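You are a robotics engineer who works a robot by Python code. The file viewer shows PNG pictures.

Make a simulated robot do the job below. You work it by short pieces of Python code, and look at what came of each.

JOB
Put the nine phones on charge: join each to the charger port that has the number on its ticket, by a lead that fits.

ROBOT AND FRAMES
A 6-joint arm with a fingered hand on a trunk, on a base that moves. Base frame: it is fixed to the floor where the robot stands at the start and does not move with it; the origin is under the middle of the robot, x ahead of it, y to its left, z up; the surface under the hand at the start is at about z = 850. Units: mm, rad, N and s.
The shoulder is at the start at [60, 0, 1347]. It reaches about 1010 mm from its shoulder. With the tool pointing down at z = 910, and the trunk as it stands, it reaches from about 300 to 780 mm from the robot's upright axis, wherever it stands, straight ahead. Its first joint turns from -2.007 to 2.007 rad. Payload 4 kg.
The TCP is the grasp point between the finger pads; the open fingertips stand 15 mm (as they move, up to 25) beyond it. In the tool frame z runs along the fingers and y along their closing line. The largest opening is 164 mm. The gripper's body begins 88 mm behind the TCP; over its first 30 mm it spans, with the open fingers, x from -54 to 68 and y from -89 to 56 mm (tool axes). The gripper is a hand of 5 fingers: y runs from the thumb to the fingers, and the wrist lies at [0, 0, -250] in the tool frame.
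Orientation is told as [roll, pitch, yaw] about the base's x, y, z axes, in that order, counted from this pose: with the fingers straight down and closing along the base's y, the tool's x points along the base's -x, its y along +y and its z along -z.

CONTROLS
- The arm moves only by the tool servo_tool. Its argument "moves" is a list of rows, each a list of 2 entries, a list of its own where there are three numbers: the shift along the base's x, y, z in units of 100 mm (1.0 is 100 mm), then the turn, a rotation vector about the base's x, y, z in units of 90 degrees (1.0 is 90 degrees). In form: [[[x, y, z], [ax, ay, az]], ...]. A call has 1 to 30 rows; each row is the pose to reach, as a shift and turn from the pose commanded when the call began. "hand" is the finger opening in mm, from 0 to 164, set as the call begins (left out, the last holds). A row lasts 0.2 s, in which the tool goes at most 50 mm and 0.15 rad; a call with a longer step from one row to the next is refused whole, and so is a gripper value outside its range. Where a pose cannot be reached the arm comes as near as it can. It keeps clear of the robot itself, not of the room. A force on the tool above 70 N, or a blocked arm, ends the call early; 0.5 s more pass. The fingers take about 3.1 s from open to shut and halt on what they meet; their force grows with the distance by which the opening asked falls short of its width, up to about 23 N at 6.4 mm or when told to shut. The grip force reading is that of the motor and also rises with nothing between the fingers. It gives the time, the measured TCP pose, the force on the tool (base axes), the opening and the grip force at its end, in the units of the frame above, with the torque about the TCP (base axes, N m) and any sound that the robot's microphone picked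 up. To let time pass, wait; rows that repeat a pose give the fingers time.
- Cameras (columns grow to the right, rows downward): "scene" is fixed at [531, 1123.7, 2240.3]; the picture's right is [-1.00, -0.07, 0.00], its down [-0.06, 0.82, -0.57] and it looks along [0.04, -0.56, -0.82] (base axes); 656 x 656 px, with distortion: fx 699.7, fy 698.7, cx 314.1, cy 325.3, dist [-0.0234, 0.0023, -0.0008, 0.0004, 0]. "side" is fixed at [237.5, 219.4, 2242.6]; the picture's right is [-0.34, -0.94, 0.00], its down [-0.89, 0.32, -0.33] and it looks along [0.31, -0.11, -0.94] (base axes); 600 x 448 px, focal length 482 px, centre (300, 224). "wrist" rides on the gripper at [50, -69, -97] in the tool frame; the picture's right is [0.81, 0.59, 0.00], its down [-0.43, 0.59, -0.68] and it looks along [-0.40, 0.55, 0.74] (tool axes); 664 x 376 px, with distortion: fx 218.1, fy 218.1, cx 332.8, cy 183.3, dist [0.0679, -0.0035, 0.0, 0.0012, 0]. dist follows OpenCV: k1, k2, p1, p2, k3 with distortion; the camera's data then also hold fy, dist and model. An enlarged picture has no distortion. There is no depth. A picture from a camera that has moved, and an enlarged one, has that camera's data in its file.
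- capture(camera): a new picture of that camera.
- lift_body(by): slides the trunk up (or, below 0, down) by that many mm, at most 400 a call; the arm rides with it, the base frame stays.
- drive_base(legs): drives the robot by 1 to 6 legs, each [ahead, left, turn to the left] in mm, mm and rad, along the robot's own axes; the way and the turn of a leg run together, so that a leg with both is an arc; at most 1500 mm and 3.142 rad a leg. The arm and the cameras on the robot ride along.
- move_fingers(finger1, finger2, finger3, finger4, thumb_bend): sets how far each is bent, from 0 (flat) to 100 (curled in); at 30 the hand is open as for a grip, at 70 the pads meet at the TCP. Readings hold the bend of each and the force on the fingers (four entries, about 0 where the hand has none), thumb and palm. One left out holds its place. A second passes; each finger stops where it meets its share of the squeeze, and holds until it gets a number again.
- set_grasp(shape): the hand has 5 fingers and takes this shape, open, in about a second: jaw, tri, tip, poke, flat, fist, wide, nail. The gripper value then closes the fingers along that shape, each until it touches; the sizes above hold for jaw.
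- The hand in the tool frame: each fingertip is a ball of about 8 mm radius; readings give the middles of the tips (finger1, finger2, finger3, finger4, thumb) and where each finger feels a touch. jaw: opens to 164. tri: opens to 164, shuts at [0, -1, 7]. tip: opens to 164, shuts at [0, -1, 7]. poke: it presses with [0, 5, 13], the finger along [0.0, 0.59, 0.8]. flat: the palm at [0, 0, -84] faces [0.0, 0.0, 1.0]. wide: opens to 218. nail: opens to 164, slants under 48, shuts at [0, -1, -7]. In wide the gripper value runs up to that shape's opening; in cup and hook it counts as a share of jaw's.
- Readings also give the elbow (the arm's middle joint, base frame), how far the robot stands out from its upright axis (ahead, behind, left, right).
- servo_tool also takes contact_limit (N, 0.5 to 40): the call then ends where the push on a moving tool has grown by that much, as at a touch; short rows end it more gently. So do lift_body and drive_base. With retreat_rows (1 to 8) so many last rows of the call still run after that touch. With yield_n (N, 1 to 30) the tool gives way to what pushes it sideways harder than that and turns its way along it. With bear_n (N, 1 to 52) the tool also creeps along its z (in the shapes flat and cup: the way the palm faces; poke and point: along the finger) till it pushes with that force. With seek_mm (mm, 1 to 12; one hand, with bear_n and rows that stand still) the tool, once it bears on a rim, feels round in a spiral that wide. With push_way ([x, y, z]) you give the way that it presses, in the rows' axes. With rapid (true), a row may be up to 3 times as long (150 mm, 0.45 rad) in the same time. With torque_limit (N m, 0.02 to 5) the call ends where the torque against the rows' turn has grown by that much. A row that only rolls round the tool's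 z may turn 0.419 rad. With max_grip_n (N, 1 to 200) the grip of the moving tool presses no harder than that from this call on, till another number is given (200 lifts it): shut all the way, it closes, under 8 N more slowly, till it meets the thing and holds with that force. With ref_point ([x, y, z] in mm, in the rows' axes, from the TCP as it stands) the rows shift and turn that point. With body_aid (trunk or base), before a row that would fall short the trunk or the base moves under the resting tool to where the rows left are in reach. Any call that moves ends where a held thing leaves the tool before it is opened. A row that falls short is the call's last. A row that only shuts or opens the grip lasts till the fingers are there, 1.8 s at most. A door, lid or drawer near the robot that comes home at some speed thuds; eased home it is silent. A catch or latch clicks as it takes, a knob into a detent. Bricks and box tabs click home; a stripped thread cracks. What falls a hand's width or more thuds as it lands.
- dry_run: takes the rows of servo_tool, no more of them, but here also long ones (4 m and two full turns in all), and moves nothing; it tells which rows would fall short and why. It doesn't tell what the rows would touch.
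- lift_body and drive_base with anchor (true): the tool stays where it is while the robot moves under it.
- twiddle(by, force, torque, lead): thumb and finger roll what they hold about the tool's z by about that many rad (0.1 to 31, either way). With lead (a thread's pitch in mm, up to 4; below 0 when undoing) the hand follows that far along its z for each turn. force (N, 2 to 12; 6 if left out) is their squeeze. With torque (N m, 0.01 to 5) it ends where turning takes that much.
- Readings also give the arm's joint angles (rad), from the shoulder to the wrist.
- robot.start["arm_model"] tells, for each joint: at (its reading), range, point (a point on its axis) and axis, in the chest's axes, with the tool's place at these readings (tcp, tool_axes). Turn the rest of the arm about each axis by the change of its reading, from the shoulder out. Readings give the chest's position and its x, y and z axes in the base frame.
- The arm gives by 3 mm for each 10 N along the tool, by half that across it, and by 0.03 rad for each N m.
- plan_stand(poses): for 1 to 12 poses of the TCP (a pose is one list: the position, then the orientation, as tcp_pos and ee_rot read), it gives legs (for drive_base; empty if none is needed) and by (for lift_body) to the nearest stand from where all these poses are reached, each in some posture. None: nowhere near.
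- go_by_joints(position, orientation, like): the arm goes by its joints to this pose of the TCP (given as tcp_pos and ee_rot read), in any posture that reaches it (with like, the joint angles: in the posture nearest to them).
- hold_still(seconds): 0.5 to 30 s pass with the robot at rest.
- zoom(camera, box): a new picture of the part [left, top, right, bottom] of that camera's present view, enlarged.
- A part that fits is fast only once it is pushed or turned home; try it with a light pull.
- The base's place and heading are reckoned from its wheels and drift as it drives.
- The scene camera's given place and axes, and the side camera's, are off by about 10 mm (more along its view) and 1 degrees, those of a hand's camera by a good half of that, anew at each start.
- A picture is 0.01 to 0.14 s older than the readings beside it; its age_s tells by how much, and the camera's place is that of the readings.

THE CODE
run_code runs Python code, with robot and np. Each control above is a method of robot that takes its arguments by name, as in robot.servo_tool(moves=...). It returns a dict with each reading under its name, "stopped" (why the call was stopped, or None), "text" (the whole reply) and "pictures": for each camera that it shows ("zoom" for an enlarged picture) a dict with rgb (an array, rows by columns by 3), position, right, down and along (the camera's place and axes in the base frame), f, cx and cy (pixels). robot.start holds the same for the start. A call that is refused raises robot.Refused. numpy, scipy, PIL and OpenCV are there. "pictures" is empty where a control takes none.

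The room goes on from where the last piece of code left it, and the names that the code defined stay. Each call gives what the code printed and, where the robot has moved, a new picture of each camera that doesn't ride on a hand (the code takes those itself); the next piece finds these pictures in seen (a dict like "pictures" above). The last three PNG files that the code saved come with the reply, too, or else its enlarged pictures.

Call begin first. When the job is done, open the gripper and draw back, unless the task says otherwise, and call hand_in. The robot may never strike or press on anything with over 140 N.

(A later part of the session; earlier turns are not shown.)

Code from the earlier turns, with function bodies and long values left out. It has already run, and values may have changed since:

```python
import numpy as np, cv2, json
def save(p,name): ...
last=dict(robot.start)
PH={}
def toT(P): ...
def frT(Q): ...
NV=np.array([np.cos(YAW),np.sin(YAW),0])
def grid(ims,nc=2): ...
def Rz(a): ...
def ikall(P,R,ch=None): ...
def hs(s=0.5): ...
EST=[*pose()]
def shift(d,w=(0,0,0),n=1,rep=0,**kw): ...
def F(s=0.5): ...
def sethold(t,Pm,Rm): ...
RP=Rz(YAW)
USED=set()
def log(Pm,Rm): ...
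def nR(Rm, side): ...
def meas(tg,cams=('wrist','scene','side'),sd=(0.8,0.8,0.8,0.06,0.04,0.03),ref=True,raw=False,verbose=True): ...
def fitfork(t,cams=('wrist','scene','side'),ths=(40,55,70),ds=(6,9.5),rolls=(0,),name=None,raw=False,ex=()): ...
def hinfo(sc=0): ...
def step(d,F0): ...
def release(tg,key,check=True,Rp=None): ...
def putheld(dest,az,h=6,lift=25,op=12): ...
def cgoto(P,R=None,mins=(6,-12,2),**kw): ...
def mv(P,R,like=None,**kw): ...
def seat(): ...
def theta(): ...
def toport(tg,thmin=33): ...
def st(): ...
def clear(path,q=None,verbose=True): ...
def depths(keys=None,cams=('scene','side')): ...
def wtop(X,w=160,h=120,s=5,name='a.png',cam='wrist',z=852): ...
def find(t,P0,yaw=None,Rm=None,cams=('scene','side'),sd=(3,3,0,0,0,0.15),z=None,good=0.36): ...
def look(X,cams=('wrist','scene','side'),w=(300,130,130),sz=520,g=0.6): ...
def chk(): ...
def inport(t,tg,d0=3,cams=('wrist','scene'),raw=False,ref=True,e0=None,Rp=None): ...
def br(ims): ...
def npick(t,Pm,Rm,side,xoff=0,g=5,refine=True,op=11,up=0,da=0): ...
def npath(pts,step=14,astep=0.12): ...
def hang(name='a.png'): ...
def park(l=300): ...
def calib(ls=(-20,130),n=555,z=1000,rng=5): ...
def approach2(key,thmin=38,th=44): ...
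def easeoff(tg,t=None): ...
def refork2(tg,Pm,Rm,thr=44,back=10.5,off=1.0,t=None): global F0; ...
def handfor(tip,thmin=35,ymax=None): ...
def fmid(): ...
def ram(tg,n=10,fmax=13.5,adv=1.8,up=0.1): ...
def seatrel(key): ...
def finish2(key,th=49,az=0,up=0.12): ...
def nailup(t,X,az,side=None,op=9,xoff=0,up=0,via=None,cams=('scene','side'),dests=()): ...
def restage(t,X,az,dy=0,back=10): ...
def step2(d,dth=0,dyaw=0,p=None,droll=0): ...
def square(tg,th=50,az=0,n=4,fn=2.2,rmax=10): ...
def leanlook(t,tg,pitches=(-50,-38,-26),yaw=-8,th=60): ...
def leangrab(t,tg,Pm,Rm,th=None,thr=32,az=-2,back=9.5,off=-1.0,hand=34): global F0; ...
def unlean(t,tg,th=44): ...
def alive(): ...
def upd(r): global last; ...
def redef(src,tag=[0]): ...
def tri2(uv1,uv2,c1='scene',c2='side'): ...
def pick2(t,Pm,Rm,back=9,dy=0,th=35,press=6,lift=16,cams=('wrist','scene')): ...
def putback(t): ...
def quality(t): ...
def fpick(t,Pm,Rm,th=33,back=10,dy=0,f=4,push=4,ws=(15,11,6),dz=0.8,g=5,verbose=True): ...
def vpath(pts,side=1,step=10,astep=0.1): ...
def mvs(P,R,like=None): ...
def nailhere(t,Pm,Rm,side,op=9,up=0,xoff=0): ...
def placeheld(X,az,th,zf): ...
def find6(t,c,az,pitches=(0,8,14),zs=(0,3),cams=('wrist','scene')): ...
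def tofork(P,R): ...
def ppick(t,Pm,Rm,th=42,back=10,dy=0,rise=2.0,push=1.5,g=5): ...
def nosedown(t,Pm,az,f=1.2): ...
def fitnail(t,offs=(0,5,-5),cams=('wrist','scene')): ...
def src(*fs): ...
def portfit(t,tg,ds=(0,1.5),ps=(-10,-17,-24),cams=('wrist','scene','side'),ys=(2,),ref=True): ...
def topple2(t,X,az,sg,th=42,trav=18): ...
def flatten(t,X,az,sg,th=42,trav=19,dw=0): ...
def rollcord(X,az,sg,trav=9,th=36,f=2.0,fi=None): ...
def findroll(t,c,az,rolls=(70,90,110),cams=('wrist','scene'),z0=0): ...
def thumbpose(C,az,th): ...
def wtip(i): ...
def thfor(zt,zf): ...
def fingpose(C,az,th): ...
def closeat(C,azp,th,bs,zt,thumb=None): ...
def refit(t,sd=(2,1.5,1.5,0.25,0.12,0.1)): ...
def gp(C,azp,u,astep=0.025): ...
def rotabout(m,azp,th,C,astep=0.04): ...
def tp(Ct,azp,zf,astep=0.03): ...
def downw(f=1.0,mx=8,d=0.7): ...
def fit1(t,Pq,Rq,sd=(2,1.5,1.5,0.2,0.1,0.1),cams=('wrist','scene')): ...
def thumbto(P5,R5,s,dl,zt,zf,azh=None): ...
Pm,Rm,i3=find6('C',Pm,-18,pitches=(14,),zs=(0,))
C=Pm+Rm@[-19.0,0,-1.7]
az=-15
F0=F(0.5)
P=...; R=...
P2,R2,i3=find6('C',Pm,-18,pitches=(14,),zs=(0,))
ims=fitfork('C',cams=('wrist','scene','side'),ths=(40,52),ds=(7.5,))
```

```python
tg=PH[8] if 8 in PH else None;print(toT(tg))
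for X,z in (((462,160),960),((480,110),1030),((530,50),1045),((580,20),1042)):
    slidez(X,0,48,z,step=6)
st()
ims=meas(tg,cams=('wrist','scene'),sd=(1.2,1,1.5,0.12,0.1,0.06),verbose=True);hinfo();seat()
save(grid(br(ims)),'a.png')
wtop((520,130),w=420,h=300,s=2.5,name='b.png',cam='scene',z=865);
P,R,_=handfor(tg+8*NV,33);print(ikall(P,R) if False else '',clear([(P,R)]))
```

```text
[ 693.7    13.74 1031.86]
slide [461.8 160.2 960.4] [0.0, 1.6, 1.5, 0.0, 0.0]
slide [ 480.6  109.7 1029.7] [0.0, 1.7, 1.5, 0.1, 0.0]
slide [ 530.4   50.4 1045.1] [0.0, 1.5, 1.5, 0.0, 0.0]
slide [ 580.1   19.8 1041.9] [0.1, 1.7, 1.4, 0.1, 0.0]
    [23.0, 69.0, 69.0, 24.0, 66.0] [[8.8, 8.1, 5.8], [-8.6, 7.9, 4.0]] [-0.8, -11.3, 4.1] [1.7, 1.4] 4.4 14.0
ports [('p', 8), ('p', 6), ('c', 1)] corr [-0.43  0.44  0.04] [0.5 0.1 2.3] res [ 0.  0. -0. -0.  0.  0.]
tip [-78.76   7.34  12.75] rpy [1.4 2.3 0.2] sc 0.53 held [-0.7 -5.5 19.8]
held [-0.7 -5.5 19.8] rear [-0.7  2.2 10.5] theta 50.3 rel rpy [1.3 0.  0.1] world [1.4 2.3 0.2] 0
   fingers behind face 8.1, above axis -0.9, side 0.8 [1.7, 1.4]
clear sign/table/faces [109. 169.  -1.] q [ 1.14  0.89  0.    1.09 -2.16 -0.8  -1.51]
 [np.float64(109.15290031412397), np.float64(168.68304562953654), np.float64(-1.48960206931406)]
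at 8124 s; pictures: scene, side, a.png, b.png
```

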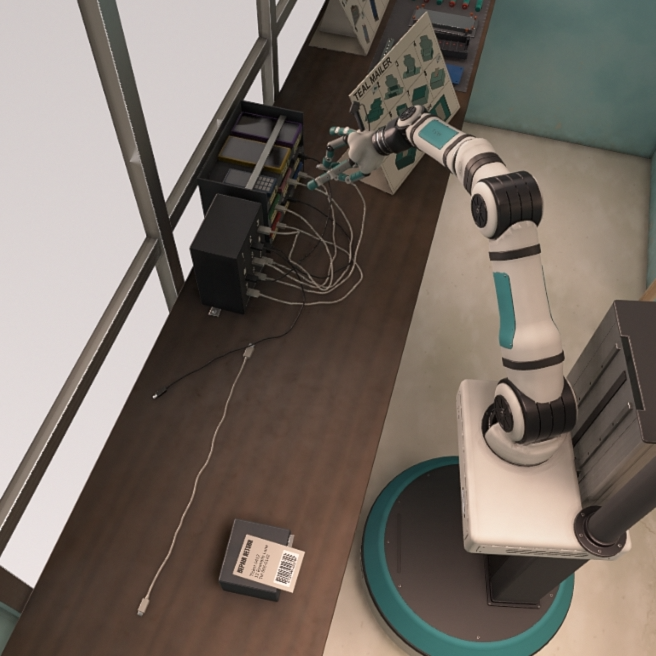

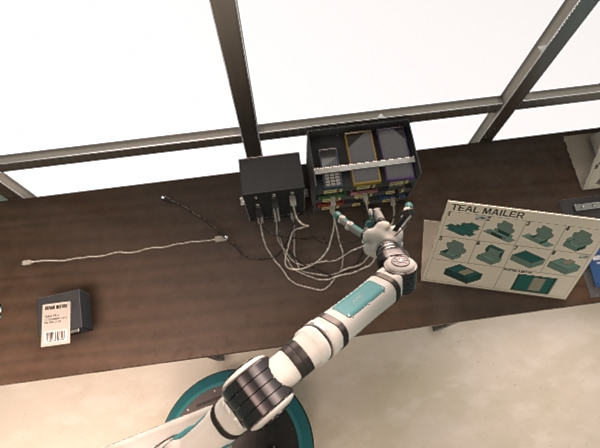

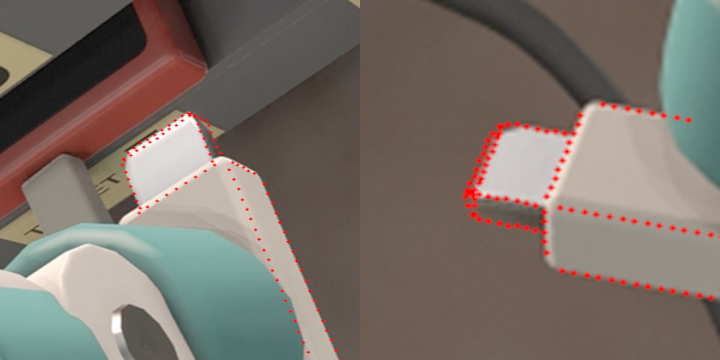

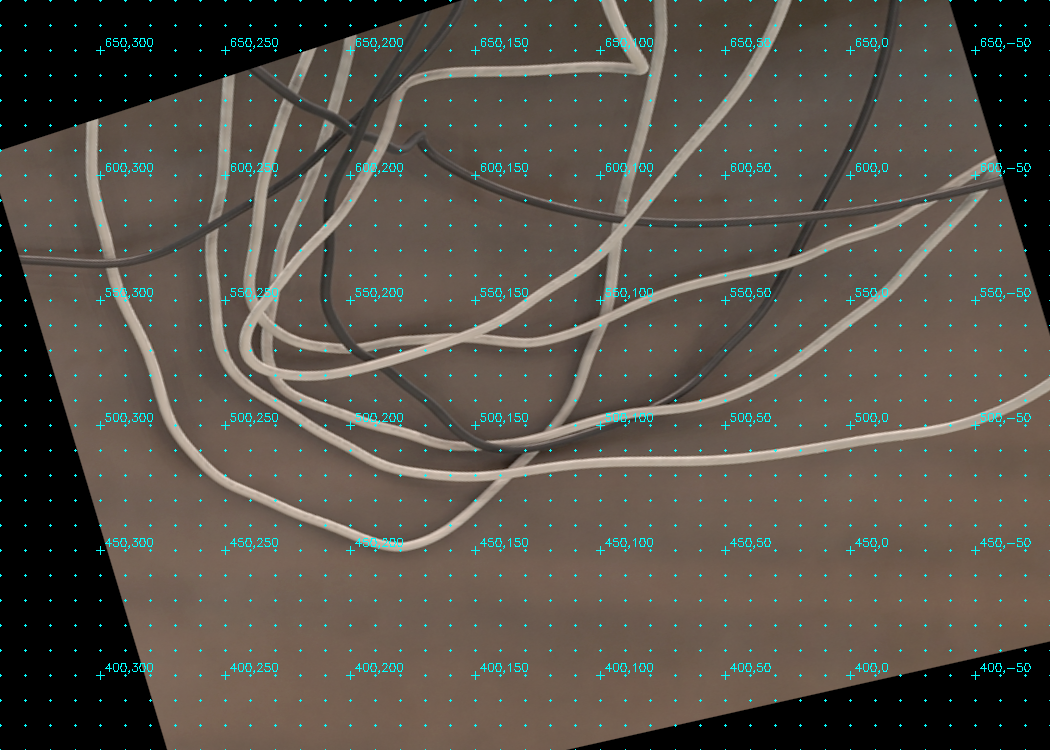

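```python
slidez((620,14),0,50,1036,step=5);st()
ok,ims=toport(tg,33);print(ok);st();save(grid(br(ims)),'a.png')
```

```text
slide [ 620.3   13.6 1035.6] [0.0, 1.7, 1.5, 0.1, 0.1]
    [23.0, 69.0, 69.0, 24.0, 66.0] [[8.8, 8.1, 5.8], [-8.6, 7.9, 4.0]] [-0.8, -11.3, 4.1] [1.7, 1.5] 5.6 14.0
tip [-15.73   0.46  -0.44] rpy [1.  0.7 0.3] sc 0.51 held [-0.8 -5.5 20. ]
held [-0.8 -5.5 20. ] rear [-0.7  2.1 10.7] theta 50.8 rel rpy [ 2.3 -0.   0.5] world [1.  0.7 0.3] 0
   fingers behind face 8.2, above axis -0.9, side 0.8 [1.6, 1.4]
tip [-4.95 -0.17  0.04] rpy [-1.2  0.4 -0. ] sc 0.5 held [-0.7 -5.7 19.6]
[4.9 0.  0. ] F [-0.7  0.3  0.1] [0.0, 1.7, 1.5, 0.1, 0.1] [] 
[1.3 0.  0. ] F [-1.2 -0.5 -0.2] [0.1, 1.9, 1.6, 0.1, 0.0] [] 
[1.3 0.  0. ] F [-2.3  0.2  0.2] [0.0, 2.1, 1.8, 0.0, 0.0] [] 
  in port: tip [ 0.9 -0.4 -1. ] rpy [-0.8  2.2 -0.5] [np.float64(0.39), np.float64(0.39), np.float64(0.39), np.float64(0.37), 0.35] rear [-0.7  3.   9. ]
False
    [23.0, 69.0, 69.0, 24.0, 66.0] [[8.8, 8.1, 5.8], [-8.6, 7.9, 4.0]] [-0.8, -11.3, 4.1] [2.1, 1.8] 5.0 14.0
at 8147 s; pictures: scene, side, a.png
```

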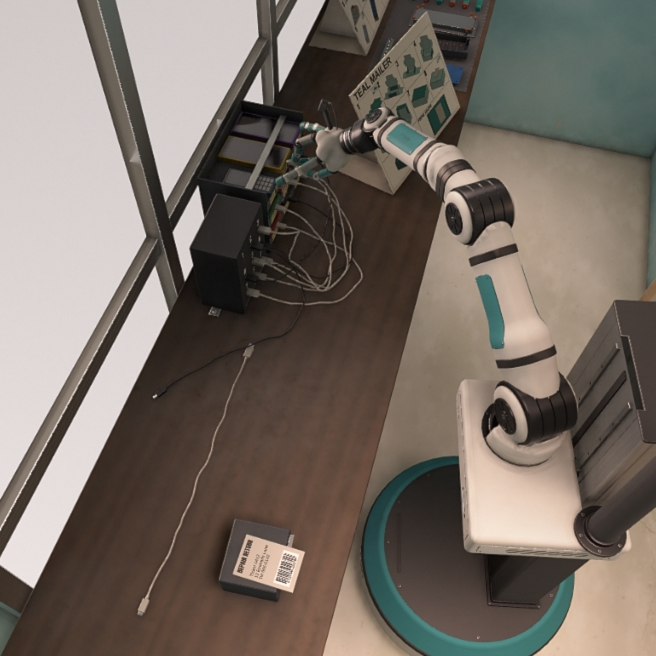

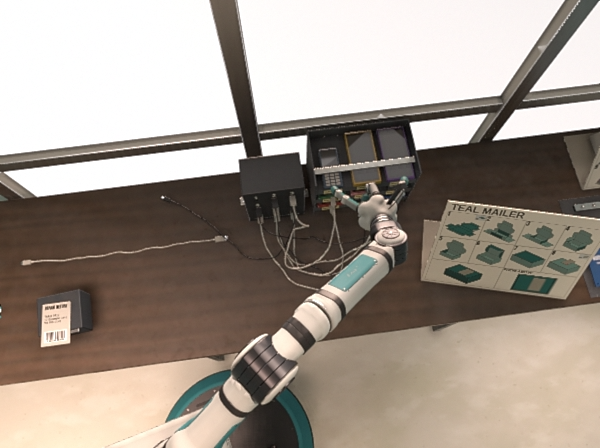

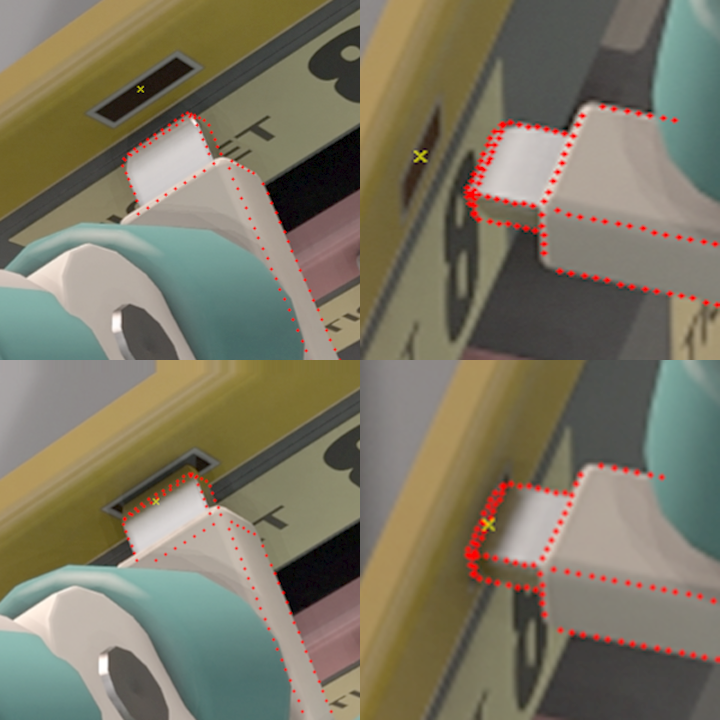

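```python
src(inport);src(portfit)
print(len(ims));save(grid(br(ims[4:])),'a.png')
save(grid(look(tg,w=(200,110,110),cams=('wrist','scene'))),'b.png')
```

```text
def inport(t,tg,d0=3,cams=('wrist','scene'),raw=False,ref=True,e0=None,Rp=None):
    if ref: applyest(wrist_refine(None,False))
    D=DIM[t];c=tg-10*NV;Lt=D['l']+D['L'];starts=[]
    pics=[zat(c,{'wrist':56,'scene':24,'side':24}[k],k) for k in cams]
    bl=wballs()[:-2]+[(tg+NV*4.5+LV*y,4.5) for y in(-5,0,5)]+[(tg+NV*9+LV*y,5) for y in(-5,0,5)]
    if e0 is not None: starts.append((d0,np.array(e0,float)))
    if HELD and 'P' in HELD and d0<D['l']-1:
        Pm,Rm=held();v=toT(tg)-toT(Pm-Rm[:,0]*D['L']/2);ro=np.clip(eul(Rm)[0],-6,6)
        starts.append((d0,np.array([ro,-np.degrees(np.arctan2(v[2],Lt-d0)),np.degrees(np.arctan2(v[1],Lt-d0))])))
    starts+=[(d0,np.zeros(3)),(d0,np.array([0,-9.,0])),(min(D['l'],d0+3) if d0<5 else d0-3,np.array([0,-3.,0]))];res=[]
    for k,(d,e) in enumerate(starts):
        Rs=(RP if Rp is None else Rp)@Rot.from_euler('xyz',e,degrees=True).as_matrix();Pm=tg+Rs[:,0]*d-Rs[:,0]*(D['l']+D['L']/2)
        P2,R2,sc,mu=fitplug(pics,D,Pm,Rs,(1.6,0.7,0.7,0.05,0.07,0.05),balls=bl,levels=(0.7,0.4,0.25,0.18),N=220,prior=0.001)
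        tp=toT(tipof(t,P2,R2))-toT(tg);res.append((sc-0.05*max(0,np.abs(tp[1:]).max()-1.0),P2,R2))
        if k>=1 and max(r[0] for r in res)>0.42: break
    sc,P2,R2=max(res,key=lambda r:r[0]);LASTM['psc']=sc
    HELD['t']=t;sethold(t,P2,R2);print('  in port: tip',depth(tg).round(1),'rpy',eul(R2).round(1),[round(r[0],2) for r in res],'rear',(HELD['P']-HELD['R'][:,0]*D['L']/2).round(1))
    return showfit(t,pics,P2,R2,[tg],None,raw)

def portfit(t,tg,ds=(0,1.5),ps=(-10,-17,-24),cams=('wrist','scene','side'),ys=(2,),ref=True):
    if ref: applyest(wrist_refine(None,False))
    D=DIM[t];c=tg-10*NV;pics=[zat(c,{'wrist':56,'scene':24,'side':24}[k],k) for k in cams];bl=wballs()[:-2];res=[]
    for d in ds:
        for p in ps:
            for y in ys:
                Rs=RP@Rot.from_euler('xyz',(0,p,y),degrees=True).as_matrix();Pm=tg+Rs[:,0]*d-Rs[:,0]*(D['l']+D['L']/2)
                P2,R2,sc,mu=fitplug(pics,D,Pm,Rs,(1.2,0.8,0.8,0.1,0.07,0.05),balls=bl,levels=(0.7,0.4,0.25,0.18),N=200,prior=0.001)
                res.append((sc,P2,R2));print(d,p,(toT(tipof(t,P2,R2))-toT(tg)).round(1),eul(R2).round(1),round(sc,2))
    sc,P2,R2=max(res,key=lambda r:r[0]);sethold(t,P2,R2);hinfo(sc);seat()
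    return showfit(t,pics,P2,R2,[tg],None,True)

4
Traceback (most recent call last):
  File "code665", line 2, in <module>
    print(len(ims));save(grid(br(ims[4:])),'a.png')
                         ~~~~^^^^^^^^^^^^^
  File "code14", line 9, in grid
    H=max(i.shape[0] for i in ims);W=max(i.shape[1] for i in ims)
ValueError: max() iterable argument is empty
at 8147 s; pictures: none, as the robot has not moved
```

```python
save(grid(look(tg-3*NV,w=(170,100,100),cams=('wrist','scene','side'),g=0.7)),'b.png')
print(toT(F(1)-F0).round(2))
```

```text
[-2.46 -0.22  0.06]
at 8153 s; pictures: scene, side, b.png
```

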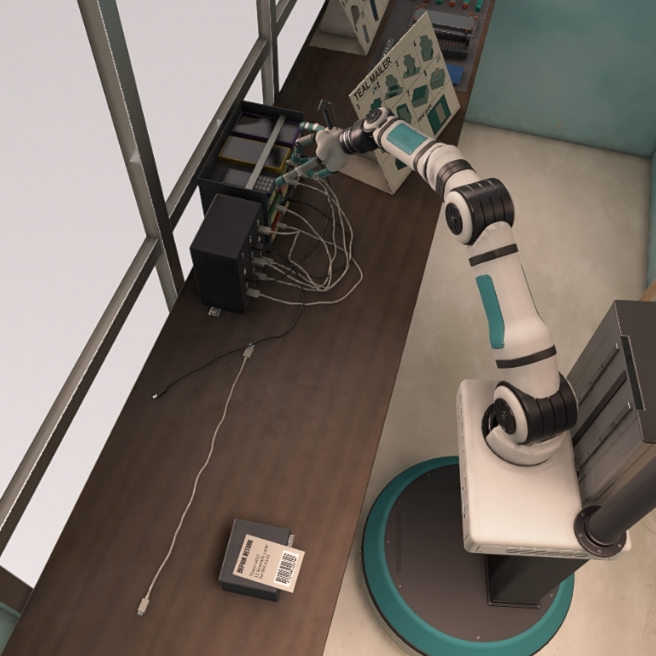

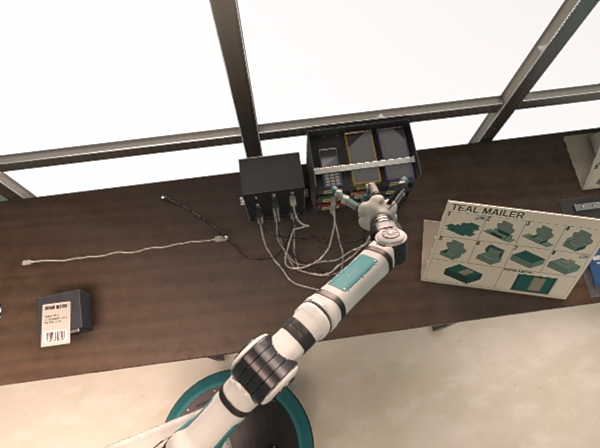

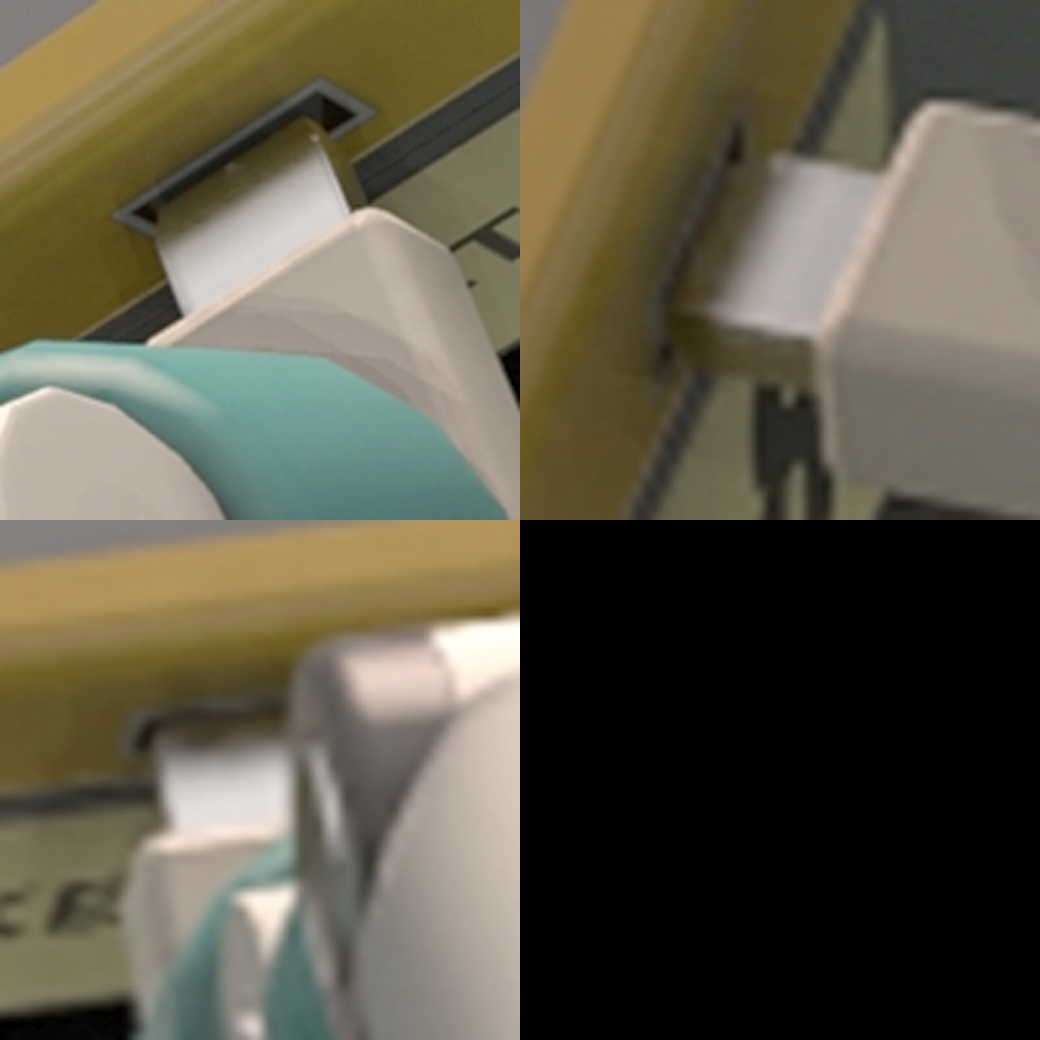

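```python
n0=toT(EST[0])
step([-2.2,0,0],F0);step([0,0,1.0],F0)
i1=look(tg-3*NV,w=(170,100),cams=('wrist','scene'),g=0.7)
for k in range(5):
    Fm,h,r=step([1.2,0,0.05],F0)
    if Fm[0]<-2 or h or r['stopped']: break
print(toT(EST[0])-n0)
save(grid(i1+look(tg-3*NV,w=(170,100),cams=('wrist','scene'),g=0.7)),'b.png')
```

```text
[-2.2  0.   0. ] F [-0.3 -0.   0.2] [0.0, 1.9, 1.7, 0.0, 0.0] [] 
[0. 0. 1.] F [-0.   0.2  0.3] [0.0, 1.8, 1.4, 0.1, 0.1] [] 
[1.2 0.  0. ] F [-0.7 -0.4  0.4] [0.0, 1.8, 1.6, 0.1, 0.1] [] 
[1.2 0.  0. ] F [-1.8 -0.5  0.5] [0.0, 2.0, 1.8, 0.0, 0.1] [] 
[1.2 0.  0. ] F [-3.4 -0.1  0.4] [0.0, 2.2, 2.3, 0.0, 0.1] [] 
[ 1.4  -0.    1.15]
at 8164 s; pictures: scene, side, b.png
```

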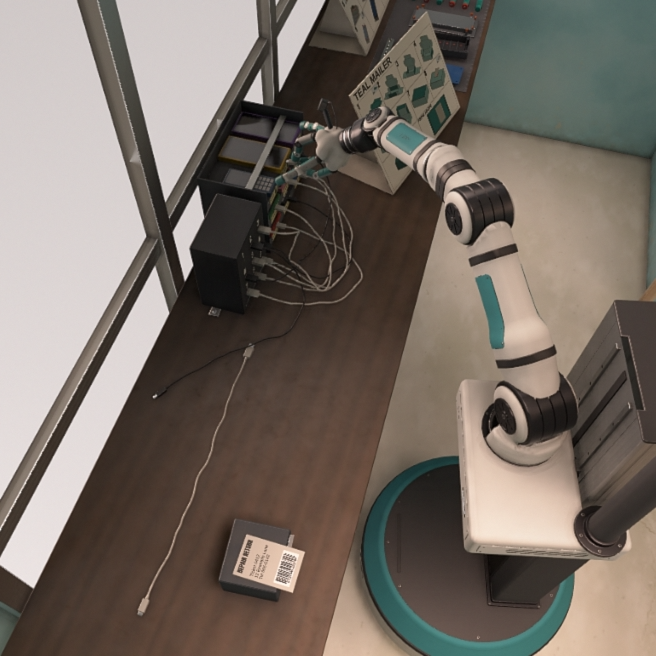

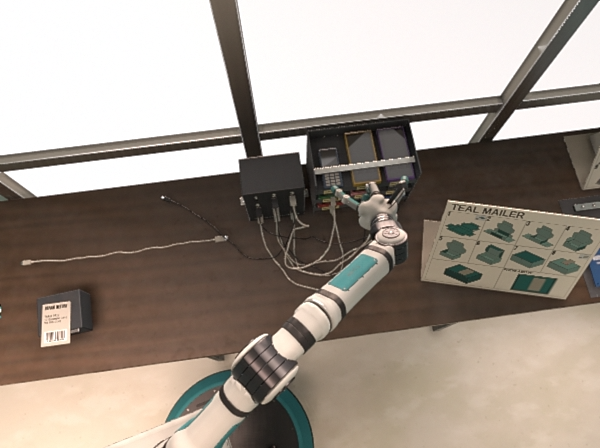

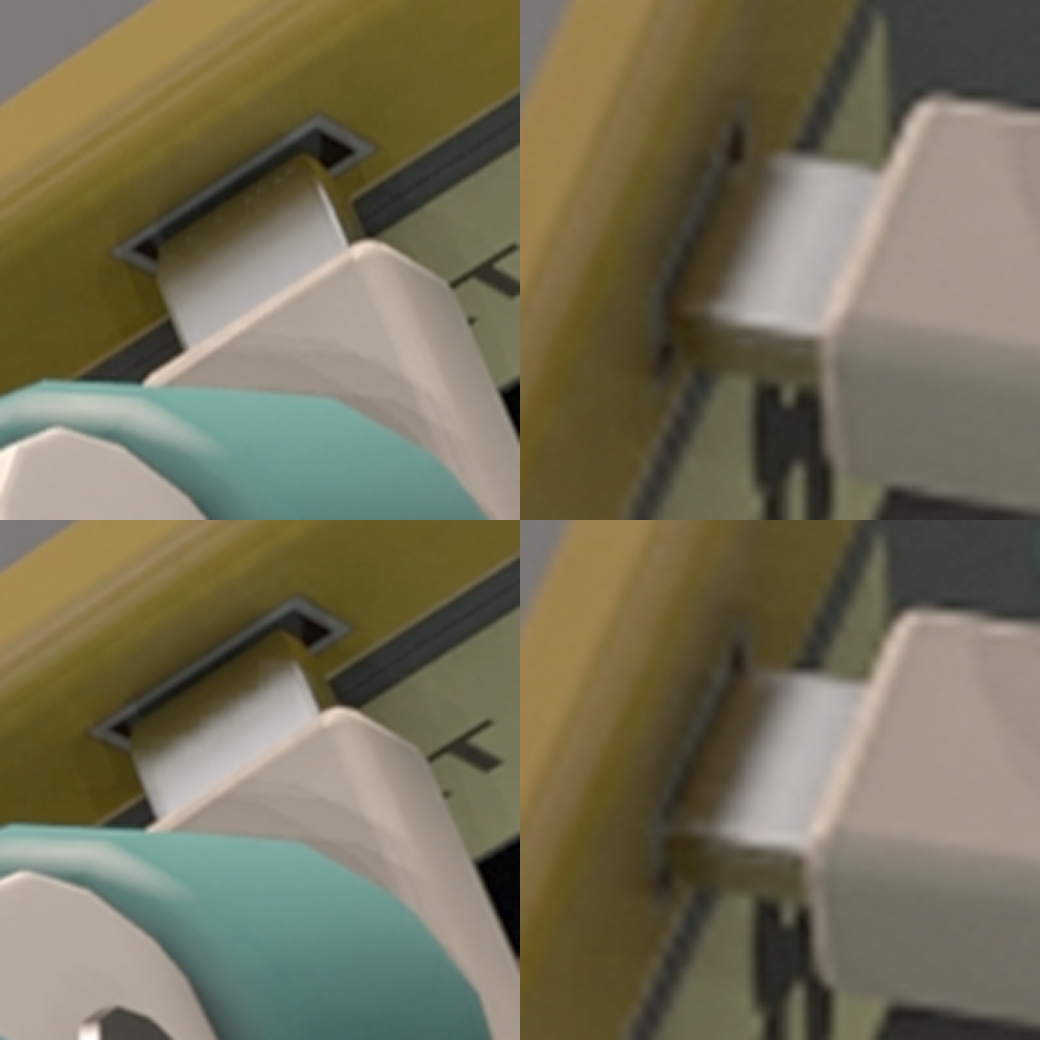

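```python
ok=ram(tg,n=3,up=0.22);print(ok);st()
save(grid(look(tg-3*NV,w=(220,130),cams=('wrist','scene'),g=0.7)+br(inport('C',tg,2,ref=False))),'b.png')
```

```text
F [-5.7  1.2  0. ] [0.0, 2.9, 3.4, 0.0, 0.0] [] 
  F [-7.4 -0.3  0.1] [0.1, 3.1, 4.7, 0.0, 0.0] [] 
  F [-7.9  0.1  0.8] [0.0, 3.5, 5.2, 0.1, 0.0] [] 
False
    [23.0, 68.0, 68.0, 24.0, 66.0] [[8.2, 8.7, 6.1], [-7.8, 9.5, 5.1]] [-0.8, -11.3, 4.1] [3.5, 5.2] 5.4 14.6
  in port: tip [ 5.9 -0.9 -1.7] rpy [-5.   3.8  1.7] [np.float64(0.33), np.float64(0.39), np.float64(0.39), np.float64(0.4)] rear [-1.6  5.7 12.3]
at 8171 s; pictures: scene, side, b.png
```

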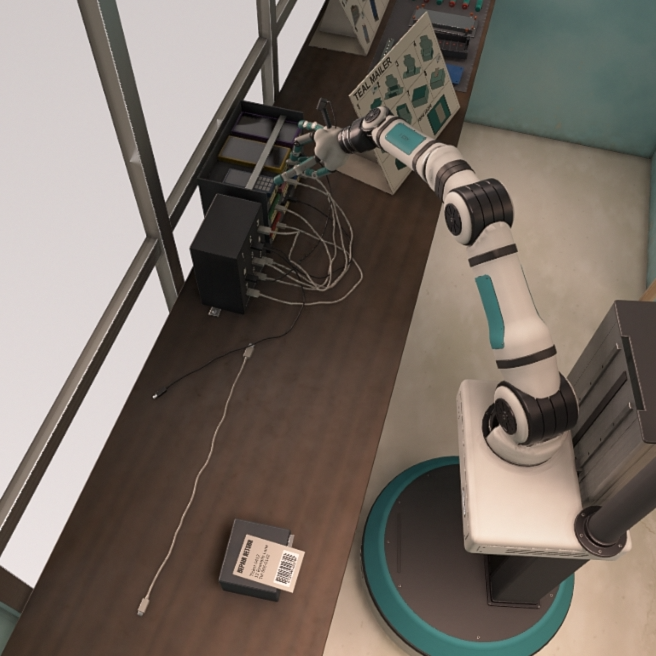

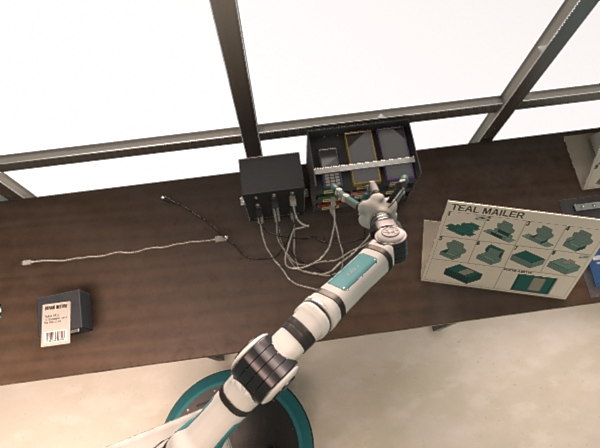

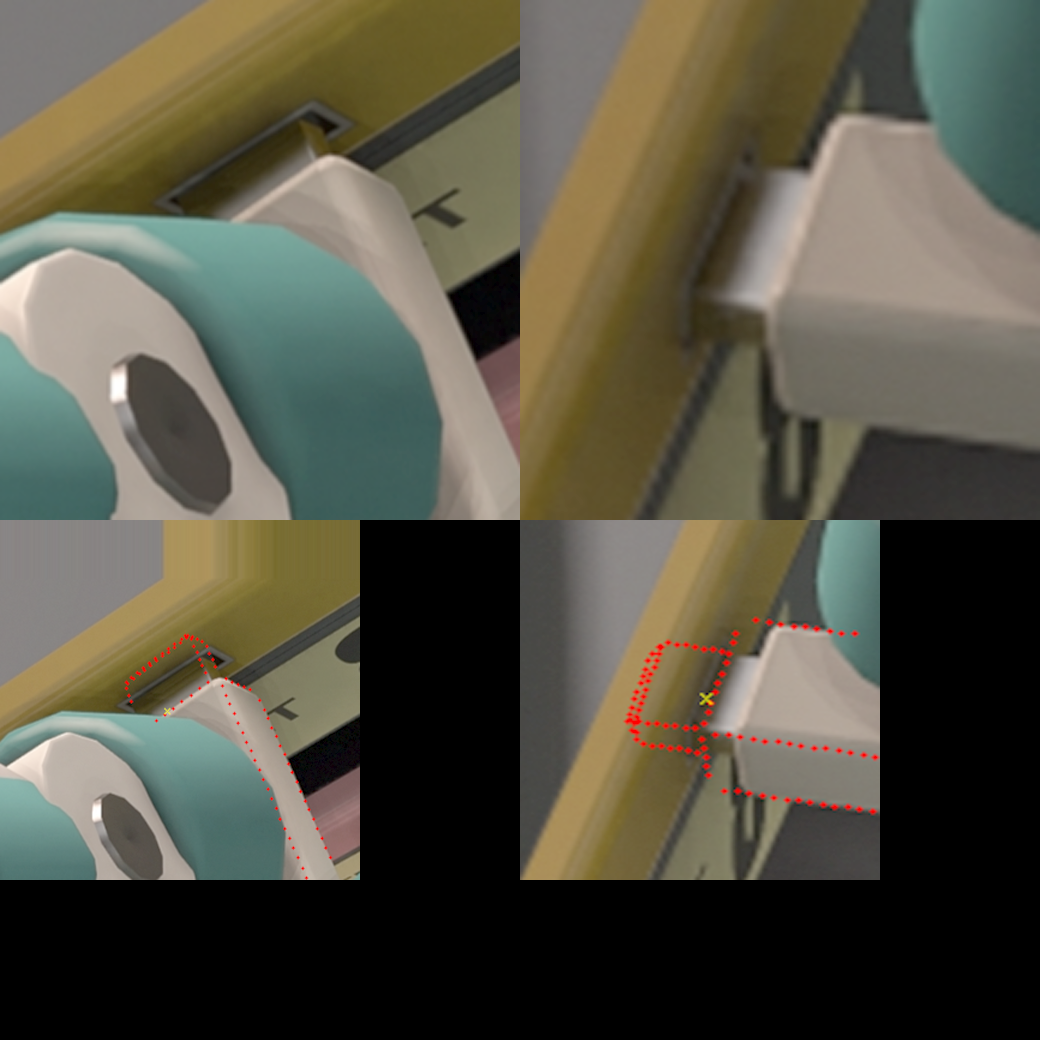

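```python
ok=ram(tg,n=5,up=0.22,adv=1.6);print(ok);st()
save(grid(look(tg-3*NV,w=(220,130),cams=('wrist','scene'),g=0.7)),'b.png')
```

```text
F [-11.1   0.2  -0.7] [0.0, 3.8, 7.1, 0.0, 0.0] [] 
  F [-11.6   1.    0. ] [0.0, 3.8, 9.5, 0.0, 0.0] [] 
   [sound] 8174.6 heard: snap
  F [-10.7   1.4  -0.7] [0.1, 3.9, 8.3, 0.0, 0.0] ['heard: snap', 'heard: snap'] 
True
    [23.0, 67.0, 67.0, 24.0, 66.0] [[9.7, 11.3, 5.8], [-7.2, 12.0, 5.8]] [-0.8, -11.3, 4.1] [3.9, 8.3] 4.9 15.2
at 8176 s; pictures: scene, side, b.png
```

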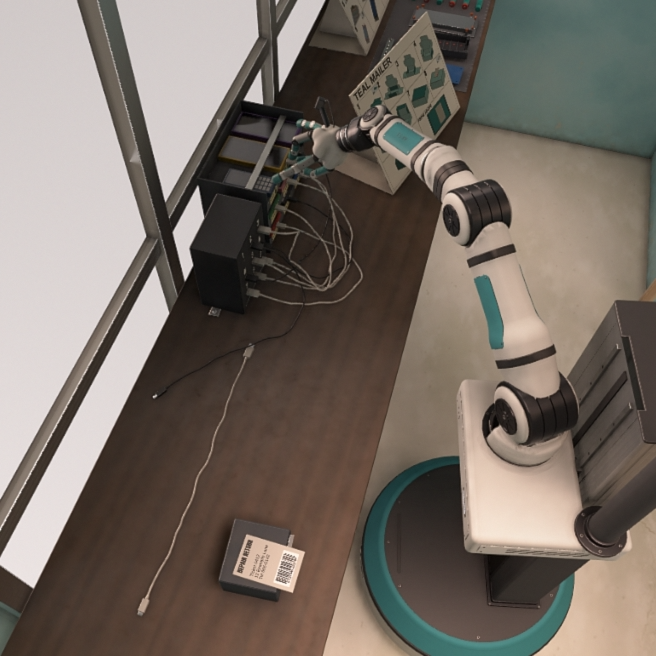

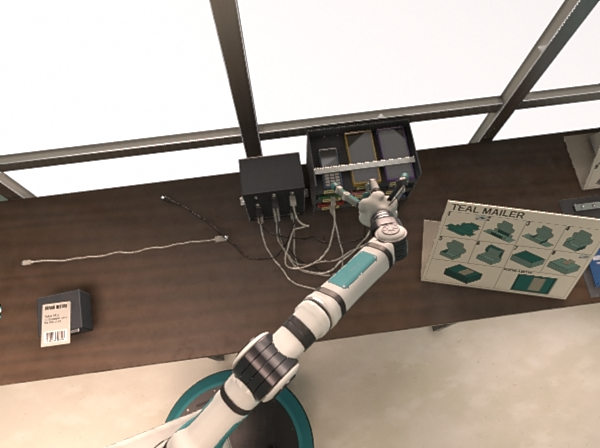

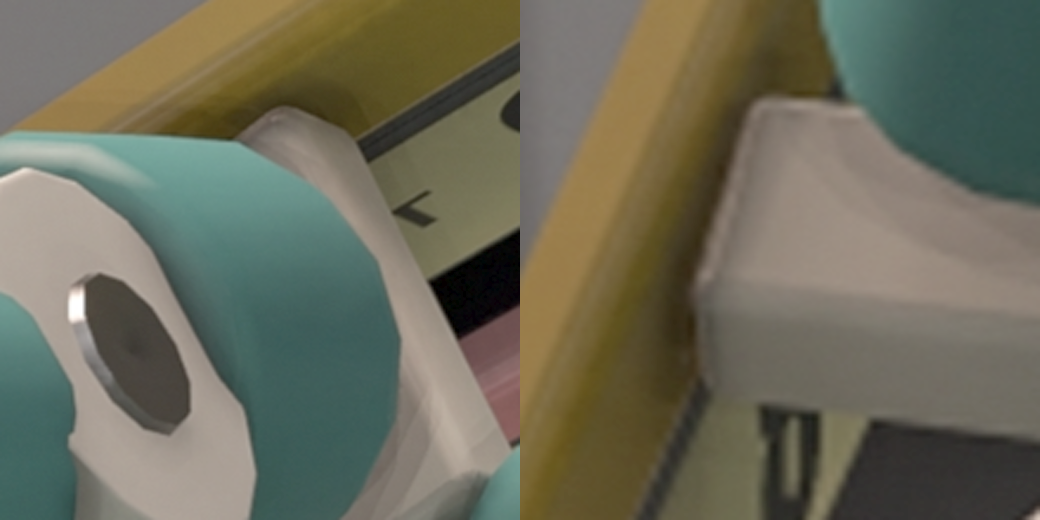

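```python
ims=release(tg,('p',8));st()
P,R=fingpose(frT([590,30,1110]),3,40);cgoto(P,R,step=6,g=0.1);hs()
print(USED,toT(F(0.5)-F0).round(1))
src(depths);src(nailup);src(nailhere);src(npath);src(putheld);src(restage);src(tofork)
save(grid(br(ims)),'a.png')
wtop((620,480),w=620,h=420,s=1.8,name='b.png',cam='side',z=853);
```

```text
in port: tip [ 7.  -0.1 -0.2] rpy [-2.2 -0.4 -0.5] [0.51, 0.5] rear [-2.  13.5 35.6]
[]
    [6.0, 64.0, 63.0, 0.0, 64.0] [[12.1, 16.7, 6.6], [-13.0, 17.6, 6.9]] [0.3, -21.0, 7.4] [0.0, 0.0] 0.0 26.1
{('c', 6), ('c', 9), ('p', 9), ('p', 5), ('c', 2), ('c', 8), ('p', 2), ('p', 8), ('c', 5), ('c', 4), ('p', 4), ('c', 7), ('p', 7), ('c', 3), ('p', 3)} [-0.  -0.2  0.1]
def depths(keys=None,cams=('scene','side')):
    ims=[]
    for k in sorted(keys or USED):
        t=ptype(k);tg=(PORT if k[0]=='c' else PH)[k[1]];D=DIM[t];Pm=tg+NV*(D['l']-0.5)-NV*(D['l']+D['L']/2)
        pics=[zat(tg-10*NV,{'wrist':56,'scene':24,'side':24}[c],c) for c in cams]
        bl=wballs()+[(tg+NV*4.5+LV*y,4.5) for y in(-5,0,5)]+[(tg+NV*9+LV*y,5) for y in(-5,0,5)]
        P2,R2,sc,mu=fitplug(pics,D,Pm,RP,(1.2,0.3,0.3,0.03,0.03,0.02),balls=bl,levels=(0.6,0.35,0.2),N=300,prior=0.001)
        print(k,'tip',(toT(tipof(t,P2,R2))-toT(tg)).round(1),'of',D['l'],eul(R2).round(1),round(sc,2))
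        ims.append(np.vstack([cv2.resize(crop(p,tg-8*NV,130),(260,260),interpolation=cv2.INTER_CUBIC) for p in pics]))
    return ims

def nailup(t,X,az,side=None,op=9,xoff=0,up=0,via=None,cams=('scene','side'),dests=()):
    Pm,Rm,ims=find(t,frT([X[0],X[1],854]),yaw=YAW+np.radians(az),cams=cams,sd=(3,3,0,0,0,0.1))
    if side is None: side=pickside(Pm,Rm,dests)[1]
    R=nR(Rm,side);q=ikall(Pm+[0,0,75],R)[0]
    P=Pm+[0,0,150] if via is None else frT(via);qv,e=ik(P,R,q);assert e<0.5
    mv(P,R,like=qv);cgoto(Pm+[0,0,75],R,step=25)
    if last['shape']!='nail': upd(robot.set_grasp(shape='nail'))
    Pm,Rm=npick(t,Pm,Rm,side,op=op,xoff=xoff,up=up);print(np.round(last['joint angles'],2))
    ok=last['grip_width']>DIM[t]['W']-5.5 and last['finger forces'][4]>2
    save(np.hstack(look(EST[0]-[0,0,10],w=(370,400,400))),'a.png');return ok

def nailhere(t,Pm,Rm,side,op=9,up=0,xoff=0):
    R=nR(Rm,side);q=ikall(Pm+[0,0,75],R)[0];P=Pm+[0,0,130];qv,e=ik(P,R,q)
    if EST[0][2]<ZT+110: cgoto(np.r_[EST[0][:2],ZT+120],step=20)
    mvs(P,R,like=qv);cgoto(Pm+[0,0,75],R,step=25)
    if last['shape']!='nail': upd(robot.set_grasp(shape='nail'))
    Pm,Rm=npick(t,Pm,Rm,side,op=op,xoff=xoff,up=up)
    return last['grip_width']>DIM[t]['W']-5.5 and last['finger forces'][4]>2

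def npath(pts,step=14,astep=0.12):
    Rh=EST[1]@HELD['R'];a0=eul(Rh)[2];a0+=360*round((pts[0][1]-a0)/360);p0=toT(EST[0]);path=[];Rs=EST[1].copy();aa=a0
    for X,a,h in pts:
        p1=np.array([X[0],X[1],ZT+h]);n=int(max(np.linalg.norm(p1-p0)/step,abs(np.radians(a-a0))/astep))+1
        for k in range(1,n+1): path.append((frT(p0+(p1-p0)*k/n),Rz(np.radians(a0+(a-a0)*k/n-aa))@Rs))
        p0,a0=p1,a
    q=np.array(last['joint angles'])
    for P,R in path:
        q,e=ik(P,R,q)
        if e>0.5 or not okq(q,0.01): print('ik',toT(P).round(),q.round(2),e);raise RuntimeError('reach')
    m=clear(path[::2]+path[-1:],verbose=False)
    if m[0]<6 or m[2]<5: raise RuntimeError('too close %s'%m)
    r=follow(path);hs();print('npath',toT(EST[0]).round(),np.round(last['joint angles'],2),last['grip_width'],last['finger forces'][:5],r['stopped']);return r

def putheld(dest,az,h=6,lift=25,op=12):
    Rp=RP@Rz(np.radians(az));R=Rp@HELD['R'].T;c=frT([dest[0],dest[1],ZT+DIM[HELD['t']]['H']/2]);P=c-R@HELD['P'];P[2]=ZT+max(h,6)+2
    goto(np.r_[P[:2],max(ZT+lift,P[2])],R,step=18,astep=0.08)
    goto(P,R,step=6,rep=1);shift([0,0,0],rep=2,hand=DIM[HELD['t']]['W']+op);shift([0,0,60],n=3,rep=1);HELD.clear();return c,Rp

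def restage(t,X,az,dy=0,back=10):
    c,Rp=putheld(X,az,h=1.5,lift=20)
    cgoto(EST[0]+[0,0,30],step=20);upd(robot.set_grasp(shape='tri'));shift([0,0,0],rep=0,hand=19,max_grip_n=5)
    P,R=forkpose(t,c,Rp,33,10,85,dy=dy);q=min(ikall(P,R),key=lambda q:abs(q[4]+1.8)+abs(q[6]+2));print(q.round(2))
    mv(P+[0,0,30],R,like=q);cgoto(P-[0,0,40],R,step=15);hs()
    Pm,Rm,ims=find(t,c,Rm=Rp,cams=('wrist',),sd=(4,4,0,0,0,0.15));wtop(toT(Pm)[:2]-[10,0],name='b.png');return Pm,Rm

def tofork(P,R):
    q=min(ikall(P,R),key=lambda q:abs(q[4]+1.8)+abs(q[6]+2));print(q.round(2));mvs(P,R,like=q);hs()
at 8187 s; pictures: scene, side, a.png, b.png
```

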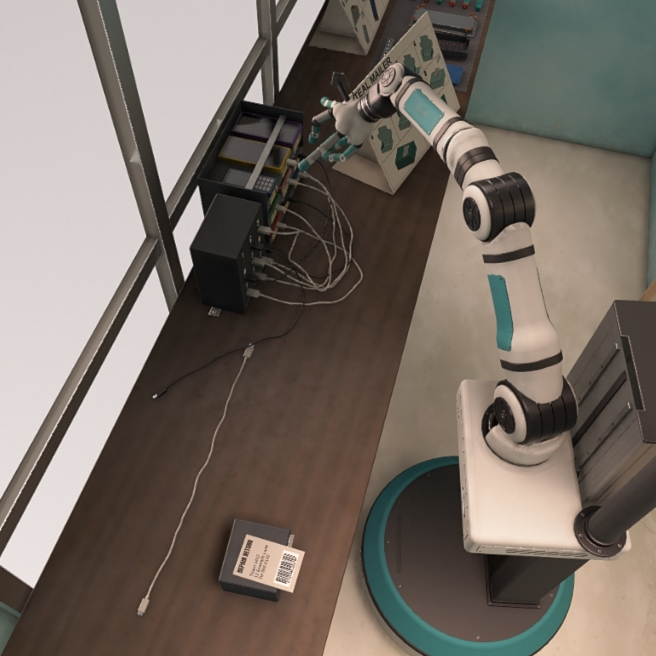

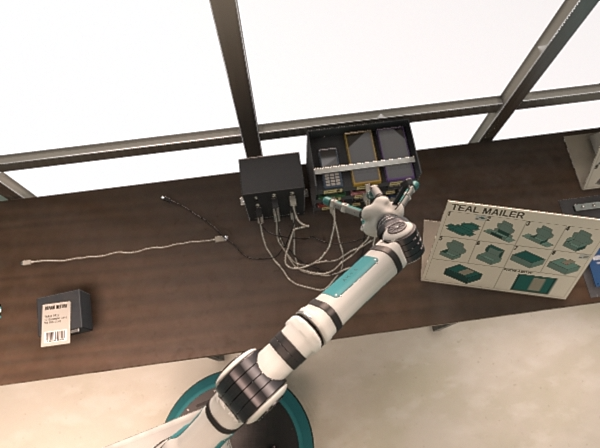

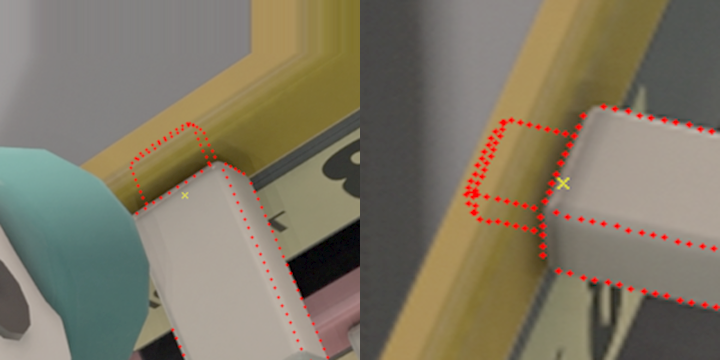

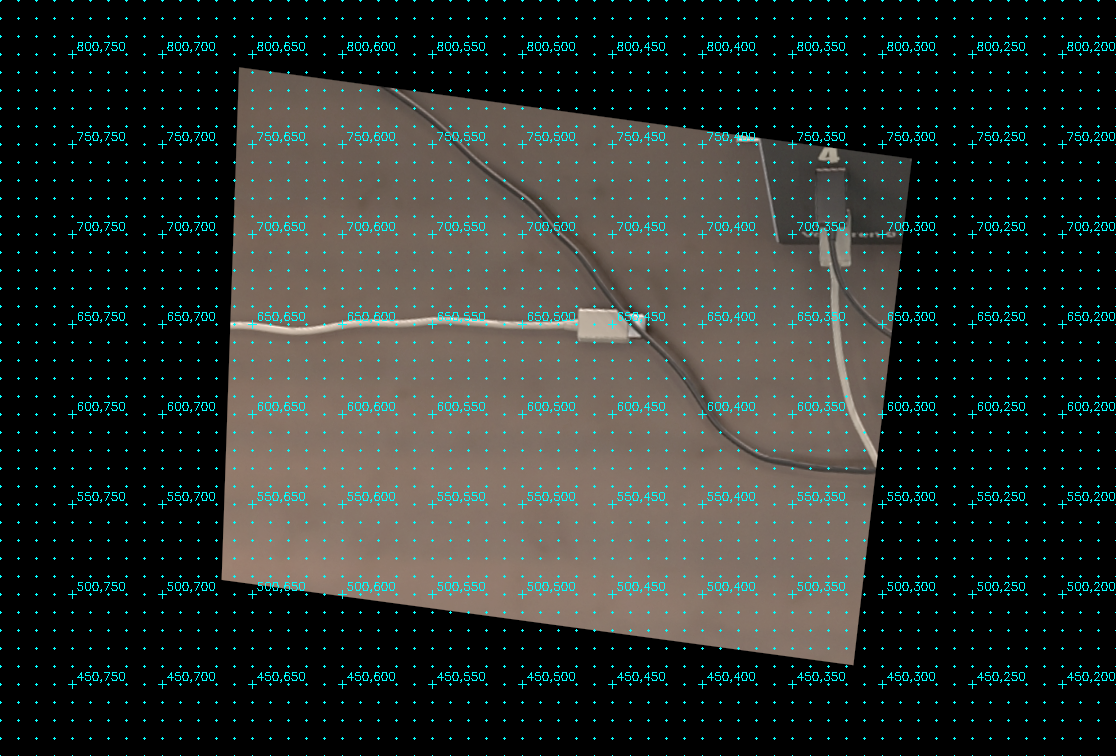

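```python
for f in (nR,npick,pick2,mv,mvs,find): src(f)
for side in (1,-1):
  for X,az in (((797,617),60),((450,600),130),((450,600),170),((450,600),200),((400,420),250),((420,200),360)):
    R=nR(RP@Rz(np.radians(az)),side);qs=ikall(frT([X[0],X[1],860]),R)
    print(side,X,az,[np.round(q,2)[[0,3,4,5,6]].tolist() for q in qs[:3]])
print(np.round(last['joint angles'],2))
wtop((700,560),w=260,h=260,s=3,name='b.png',cam='side',z=853);
```

```text
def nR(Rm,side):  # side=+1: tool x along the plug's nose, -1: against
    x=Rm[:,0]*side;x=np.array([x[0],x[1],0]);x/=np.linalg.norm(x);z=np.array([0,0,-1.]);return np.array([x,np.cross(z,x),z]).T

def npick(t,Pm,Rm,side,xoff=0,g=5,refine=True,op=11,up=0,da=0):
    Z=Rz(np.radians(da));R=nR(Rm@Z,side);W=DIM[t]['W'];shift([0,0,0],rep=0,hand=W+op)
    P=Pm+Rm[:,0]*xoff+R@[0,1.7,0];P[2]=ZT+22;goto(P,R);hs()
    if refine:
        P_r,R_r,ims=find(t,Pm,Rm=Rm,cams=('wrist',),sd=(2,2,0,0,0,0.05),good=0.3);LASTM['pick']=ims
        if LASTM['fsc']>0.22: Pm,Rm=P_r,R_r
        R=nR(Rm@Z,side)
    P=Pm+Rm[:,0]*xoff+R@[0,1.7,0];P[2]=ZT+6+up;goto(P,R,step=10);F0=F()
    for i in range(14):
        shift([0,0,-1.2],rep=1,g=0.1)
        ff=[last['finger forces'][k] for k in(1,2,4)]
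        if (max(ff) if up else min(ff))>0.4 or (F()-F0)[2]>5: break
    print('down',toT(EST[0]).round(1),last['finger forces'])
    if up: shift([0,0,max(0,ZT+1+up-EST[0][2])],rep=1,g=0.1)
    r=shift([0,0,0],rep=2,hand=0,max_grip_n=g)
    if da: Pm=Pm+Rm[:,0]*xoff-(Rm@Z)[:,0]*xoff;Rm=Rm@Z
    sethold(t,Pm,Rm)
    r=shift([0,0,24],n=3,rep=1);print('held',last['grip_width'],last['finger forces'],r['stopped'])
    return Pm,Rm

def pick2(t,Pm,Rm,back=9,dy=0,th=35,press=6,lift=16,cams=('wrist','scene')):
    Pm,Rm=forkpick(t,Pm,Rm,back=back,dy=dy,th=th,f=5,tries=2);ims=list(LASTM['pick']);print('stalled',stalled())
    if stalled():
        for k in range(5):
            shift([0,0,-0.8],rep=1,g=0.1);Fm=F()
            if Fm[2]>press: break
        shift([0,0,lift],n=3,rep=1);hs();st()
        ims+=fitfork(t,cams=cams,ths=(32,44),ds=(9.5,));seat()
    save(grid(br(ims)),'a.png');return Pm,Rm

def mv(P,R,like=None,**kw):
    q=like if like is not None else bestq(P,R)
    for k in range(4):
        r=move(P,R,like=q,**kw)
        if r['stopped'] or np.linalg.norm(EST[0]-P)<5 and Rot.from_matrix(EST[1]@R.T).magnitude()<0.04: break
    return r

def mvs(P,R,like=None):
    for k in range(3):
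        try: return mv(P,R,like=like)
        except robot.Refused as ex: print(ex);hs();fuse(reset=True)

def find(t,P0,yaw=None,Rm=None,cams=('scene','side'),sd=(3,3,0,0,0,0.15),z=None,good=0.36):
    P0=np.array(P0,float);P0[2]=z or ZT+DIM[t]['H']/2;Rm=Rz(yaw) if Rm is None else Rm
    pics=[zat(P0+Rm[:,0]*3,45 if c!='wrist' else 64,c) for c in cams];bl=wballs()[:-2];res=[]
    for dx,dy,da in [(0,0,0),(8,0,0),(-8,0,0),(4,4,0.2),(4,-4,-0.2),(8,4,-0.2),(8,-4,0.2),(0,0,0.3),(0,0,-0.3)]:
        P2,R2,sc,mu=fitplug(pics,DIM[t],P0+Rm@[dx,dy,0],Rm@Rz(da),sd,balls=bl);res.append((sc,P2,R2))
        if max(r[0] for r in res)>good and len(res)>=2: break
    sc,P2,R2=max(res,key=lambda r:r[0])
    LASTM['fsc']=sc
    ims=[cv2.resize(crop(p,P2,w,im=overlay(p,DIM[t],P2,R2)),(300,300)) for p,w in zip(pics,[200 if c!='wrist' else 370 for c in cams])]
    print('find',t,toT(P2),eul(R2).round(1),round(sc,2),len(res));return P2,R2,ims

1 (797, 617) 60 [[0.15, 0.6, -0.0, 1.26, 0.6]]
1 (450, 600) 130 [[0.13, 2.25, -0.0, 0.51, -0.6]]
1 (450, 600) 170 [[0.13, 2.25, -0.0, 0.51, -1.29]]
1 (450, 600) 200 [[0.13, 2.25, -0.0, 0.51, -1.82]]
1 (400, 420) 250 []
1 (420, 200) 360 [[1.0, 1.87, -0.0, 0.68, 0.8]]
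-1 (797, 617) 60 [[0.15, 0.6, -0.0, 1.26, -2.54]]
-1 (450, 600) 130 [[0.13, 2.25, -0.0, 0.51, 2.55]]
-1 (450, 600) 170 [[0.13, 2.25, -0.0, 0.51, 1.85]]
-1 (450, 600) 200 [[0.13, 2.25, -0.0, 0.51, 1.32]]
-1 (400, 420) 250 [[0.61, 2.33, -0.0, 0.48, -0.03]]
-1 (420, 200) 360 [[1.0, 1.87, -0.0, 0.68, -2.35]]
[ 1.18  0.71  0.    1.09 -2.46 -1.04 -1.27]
at 8187 s; pictures: b.png
```

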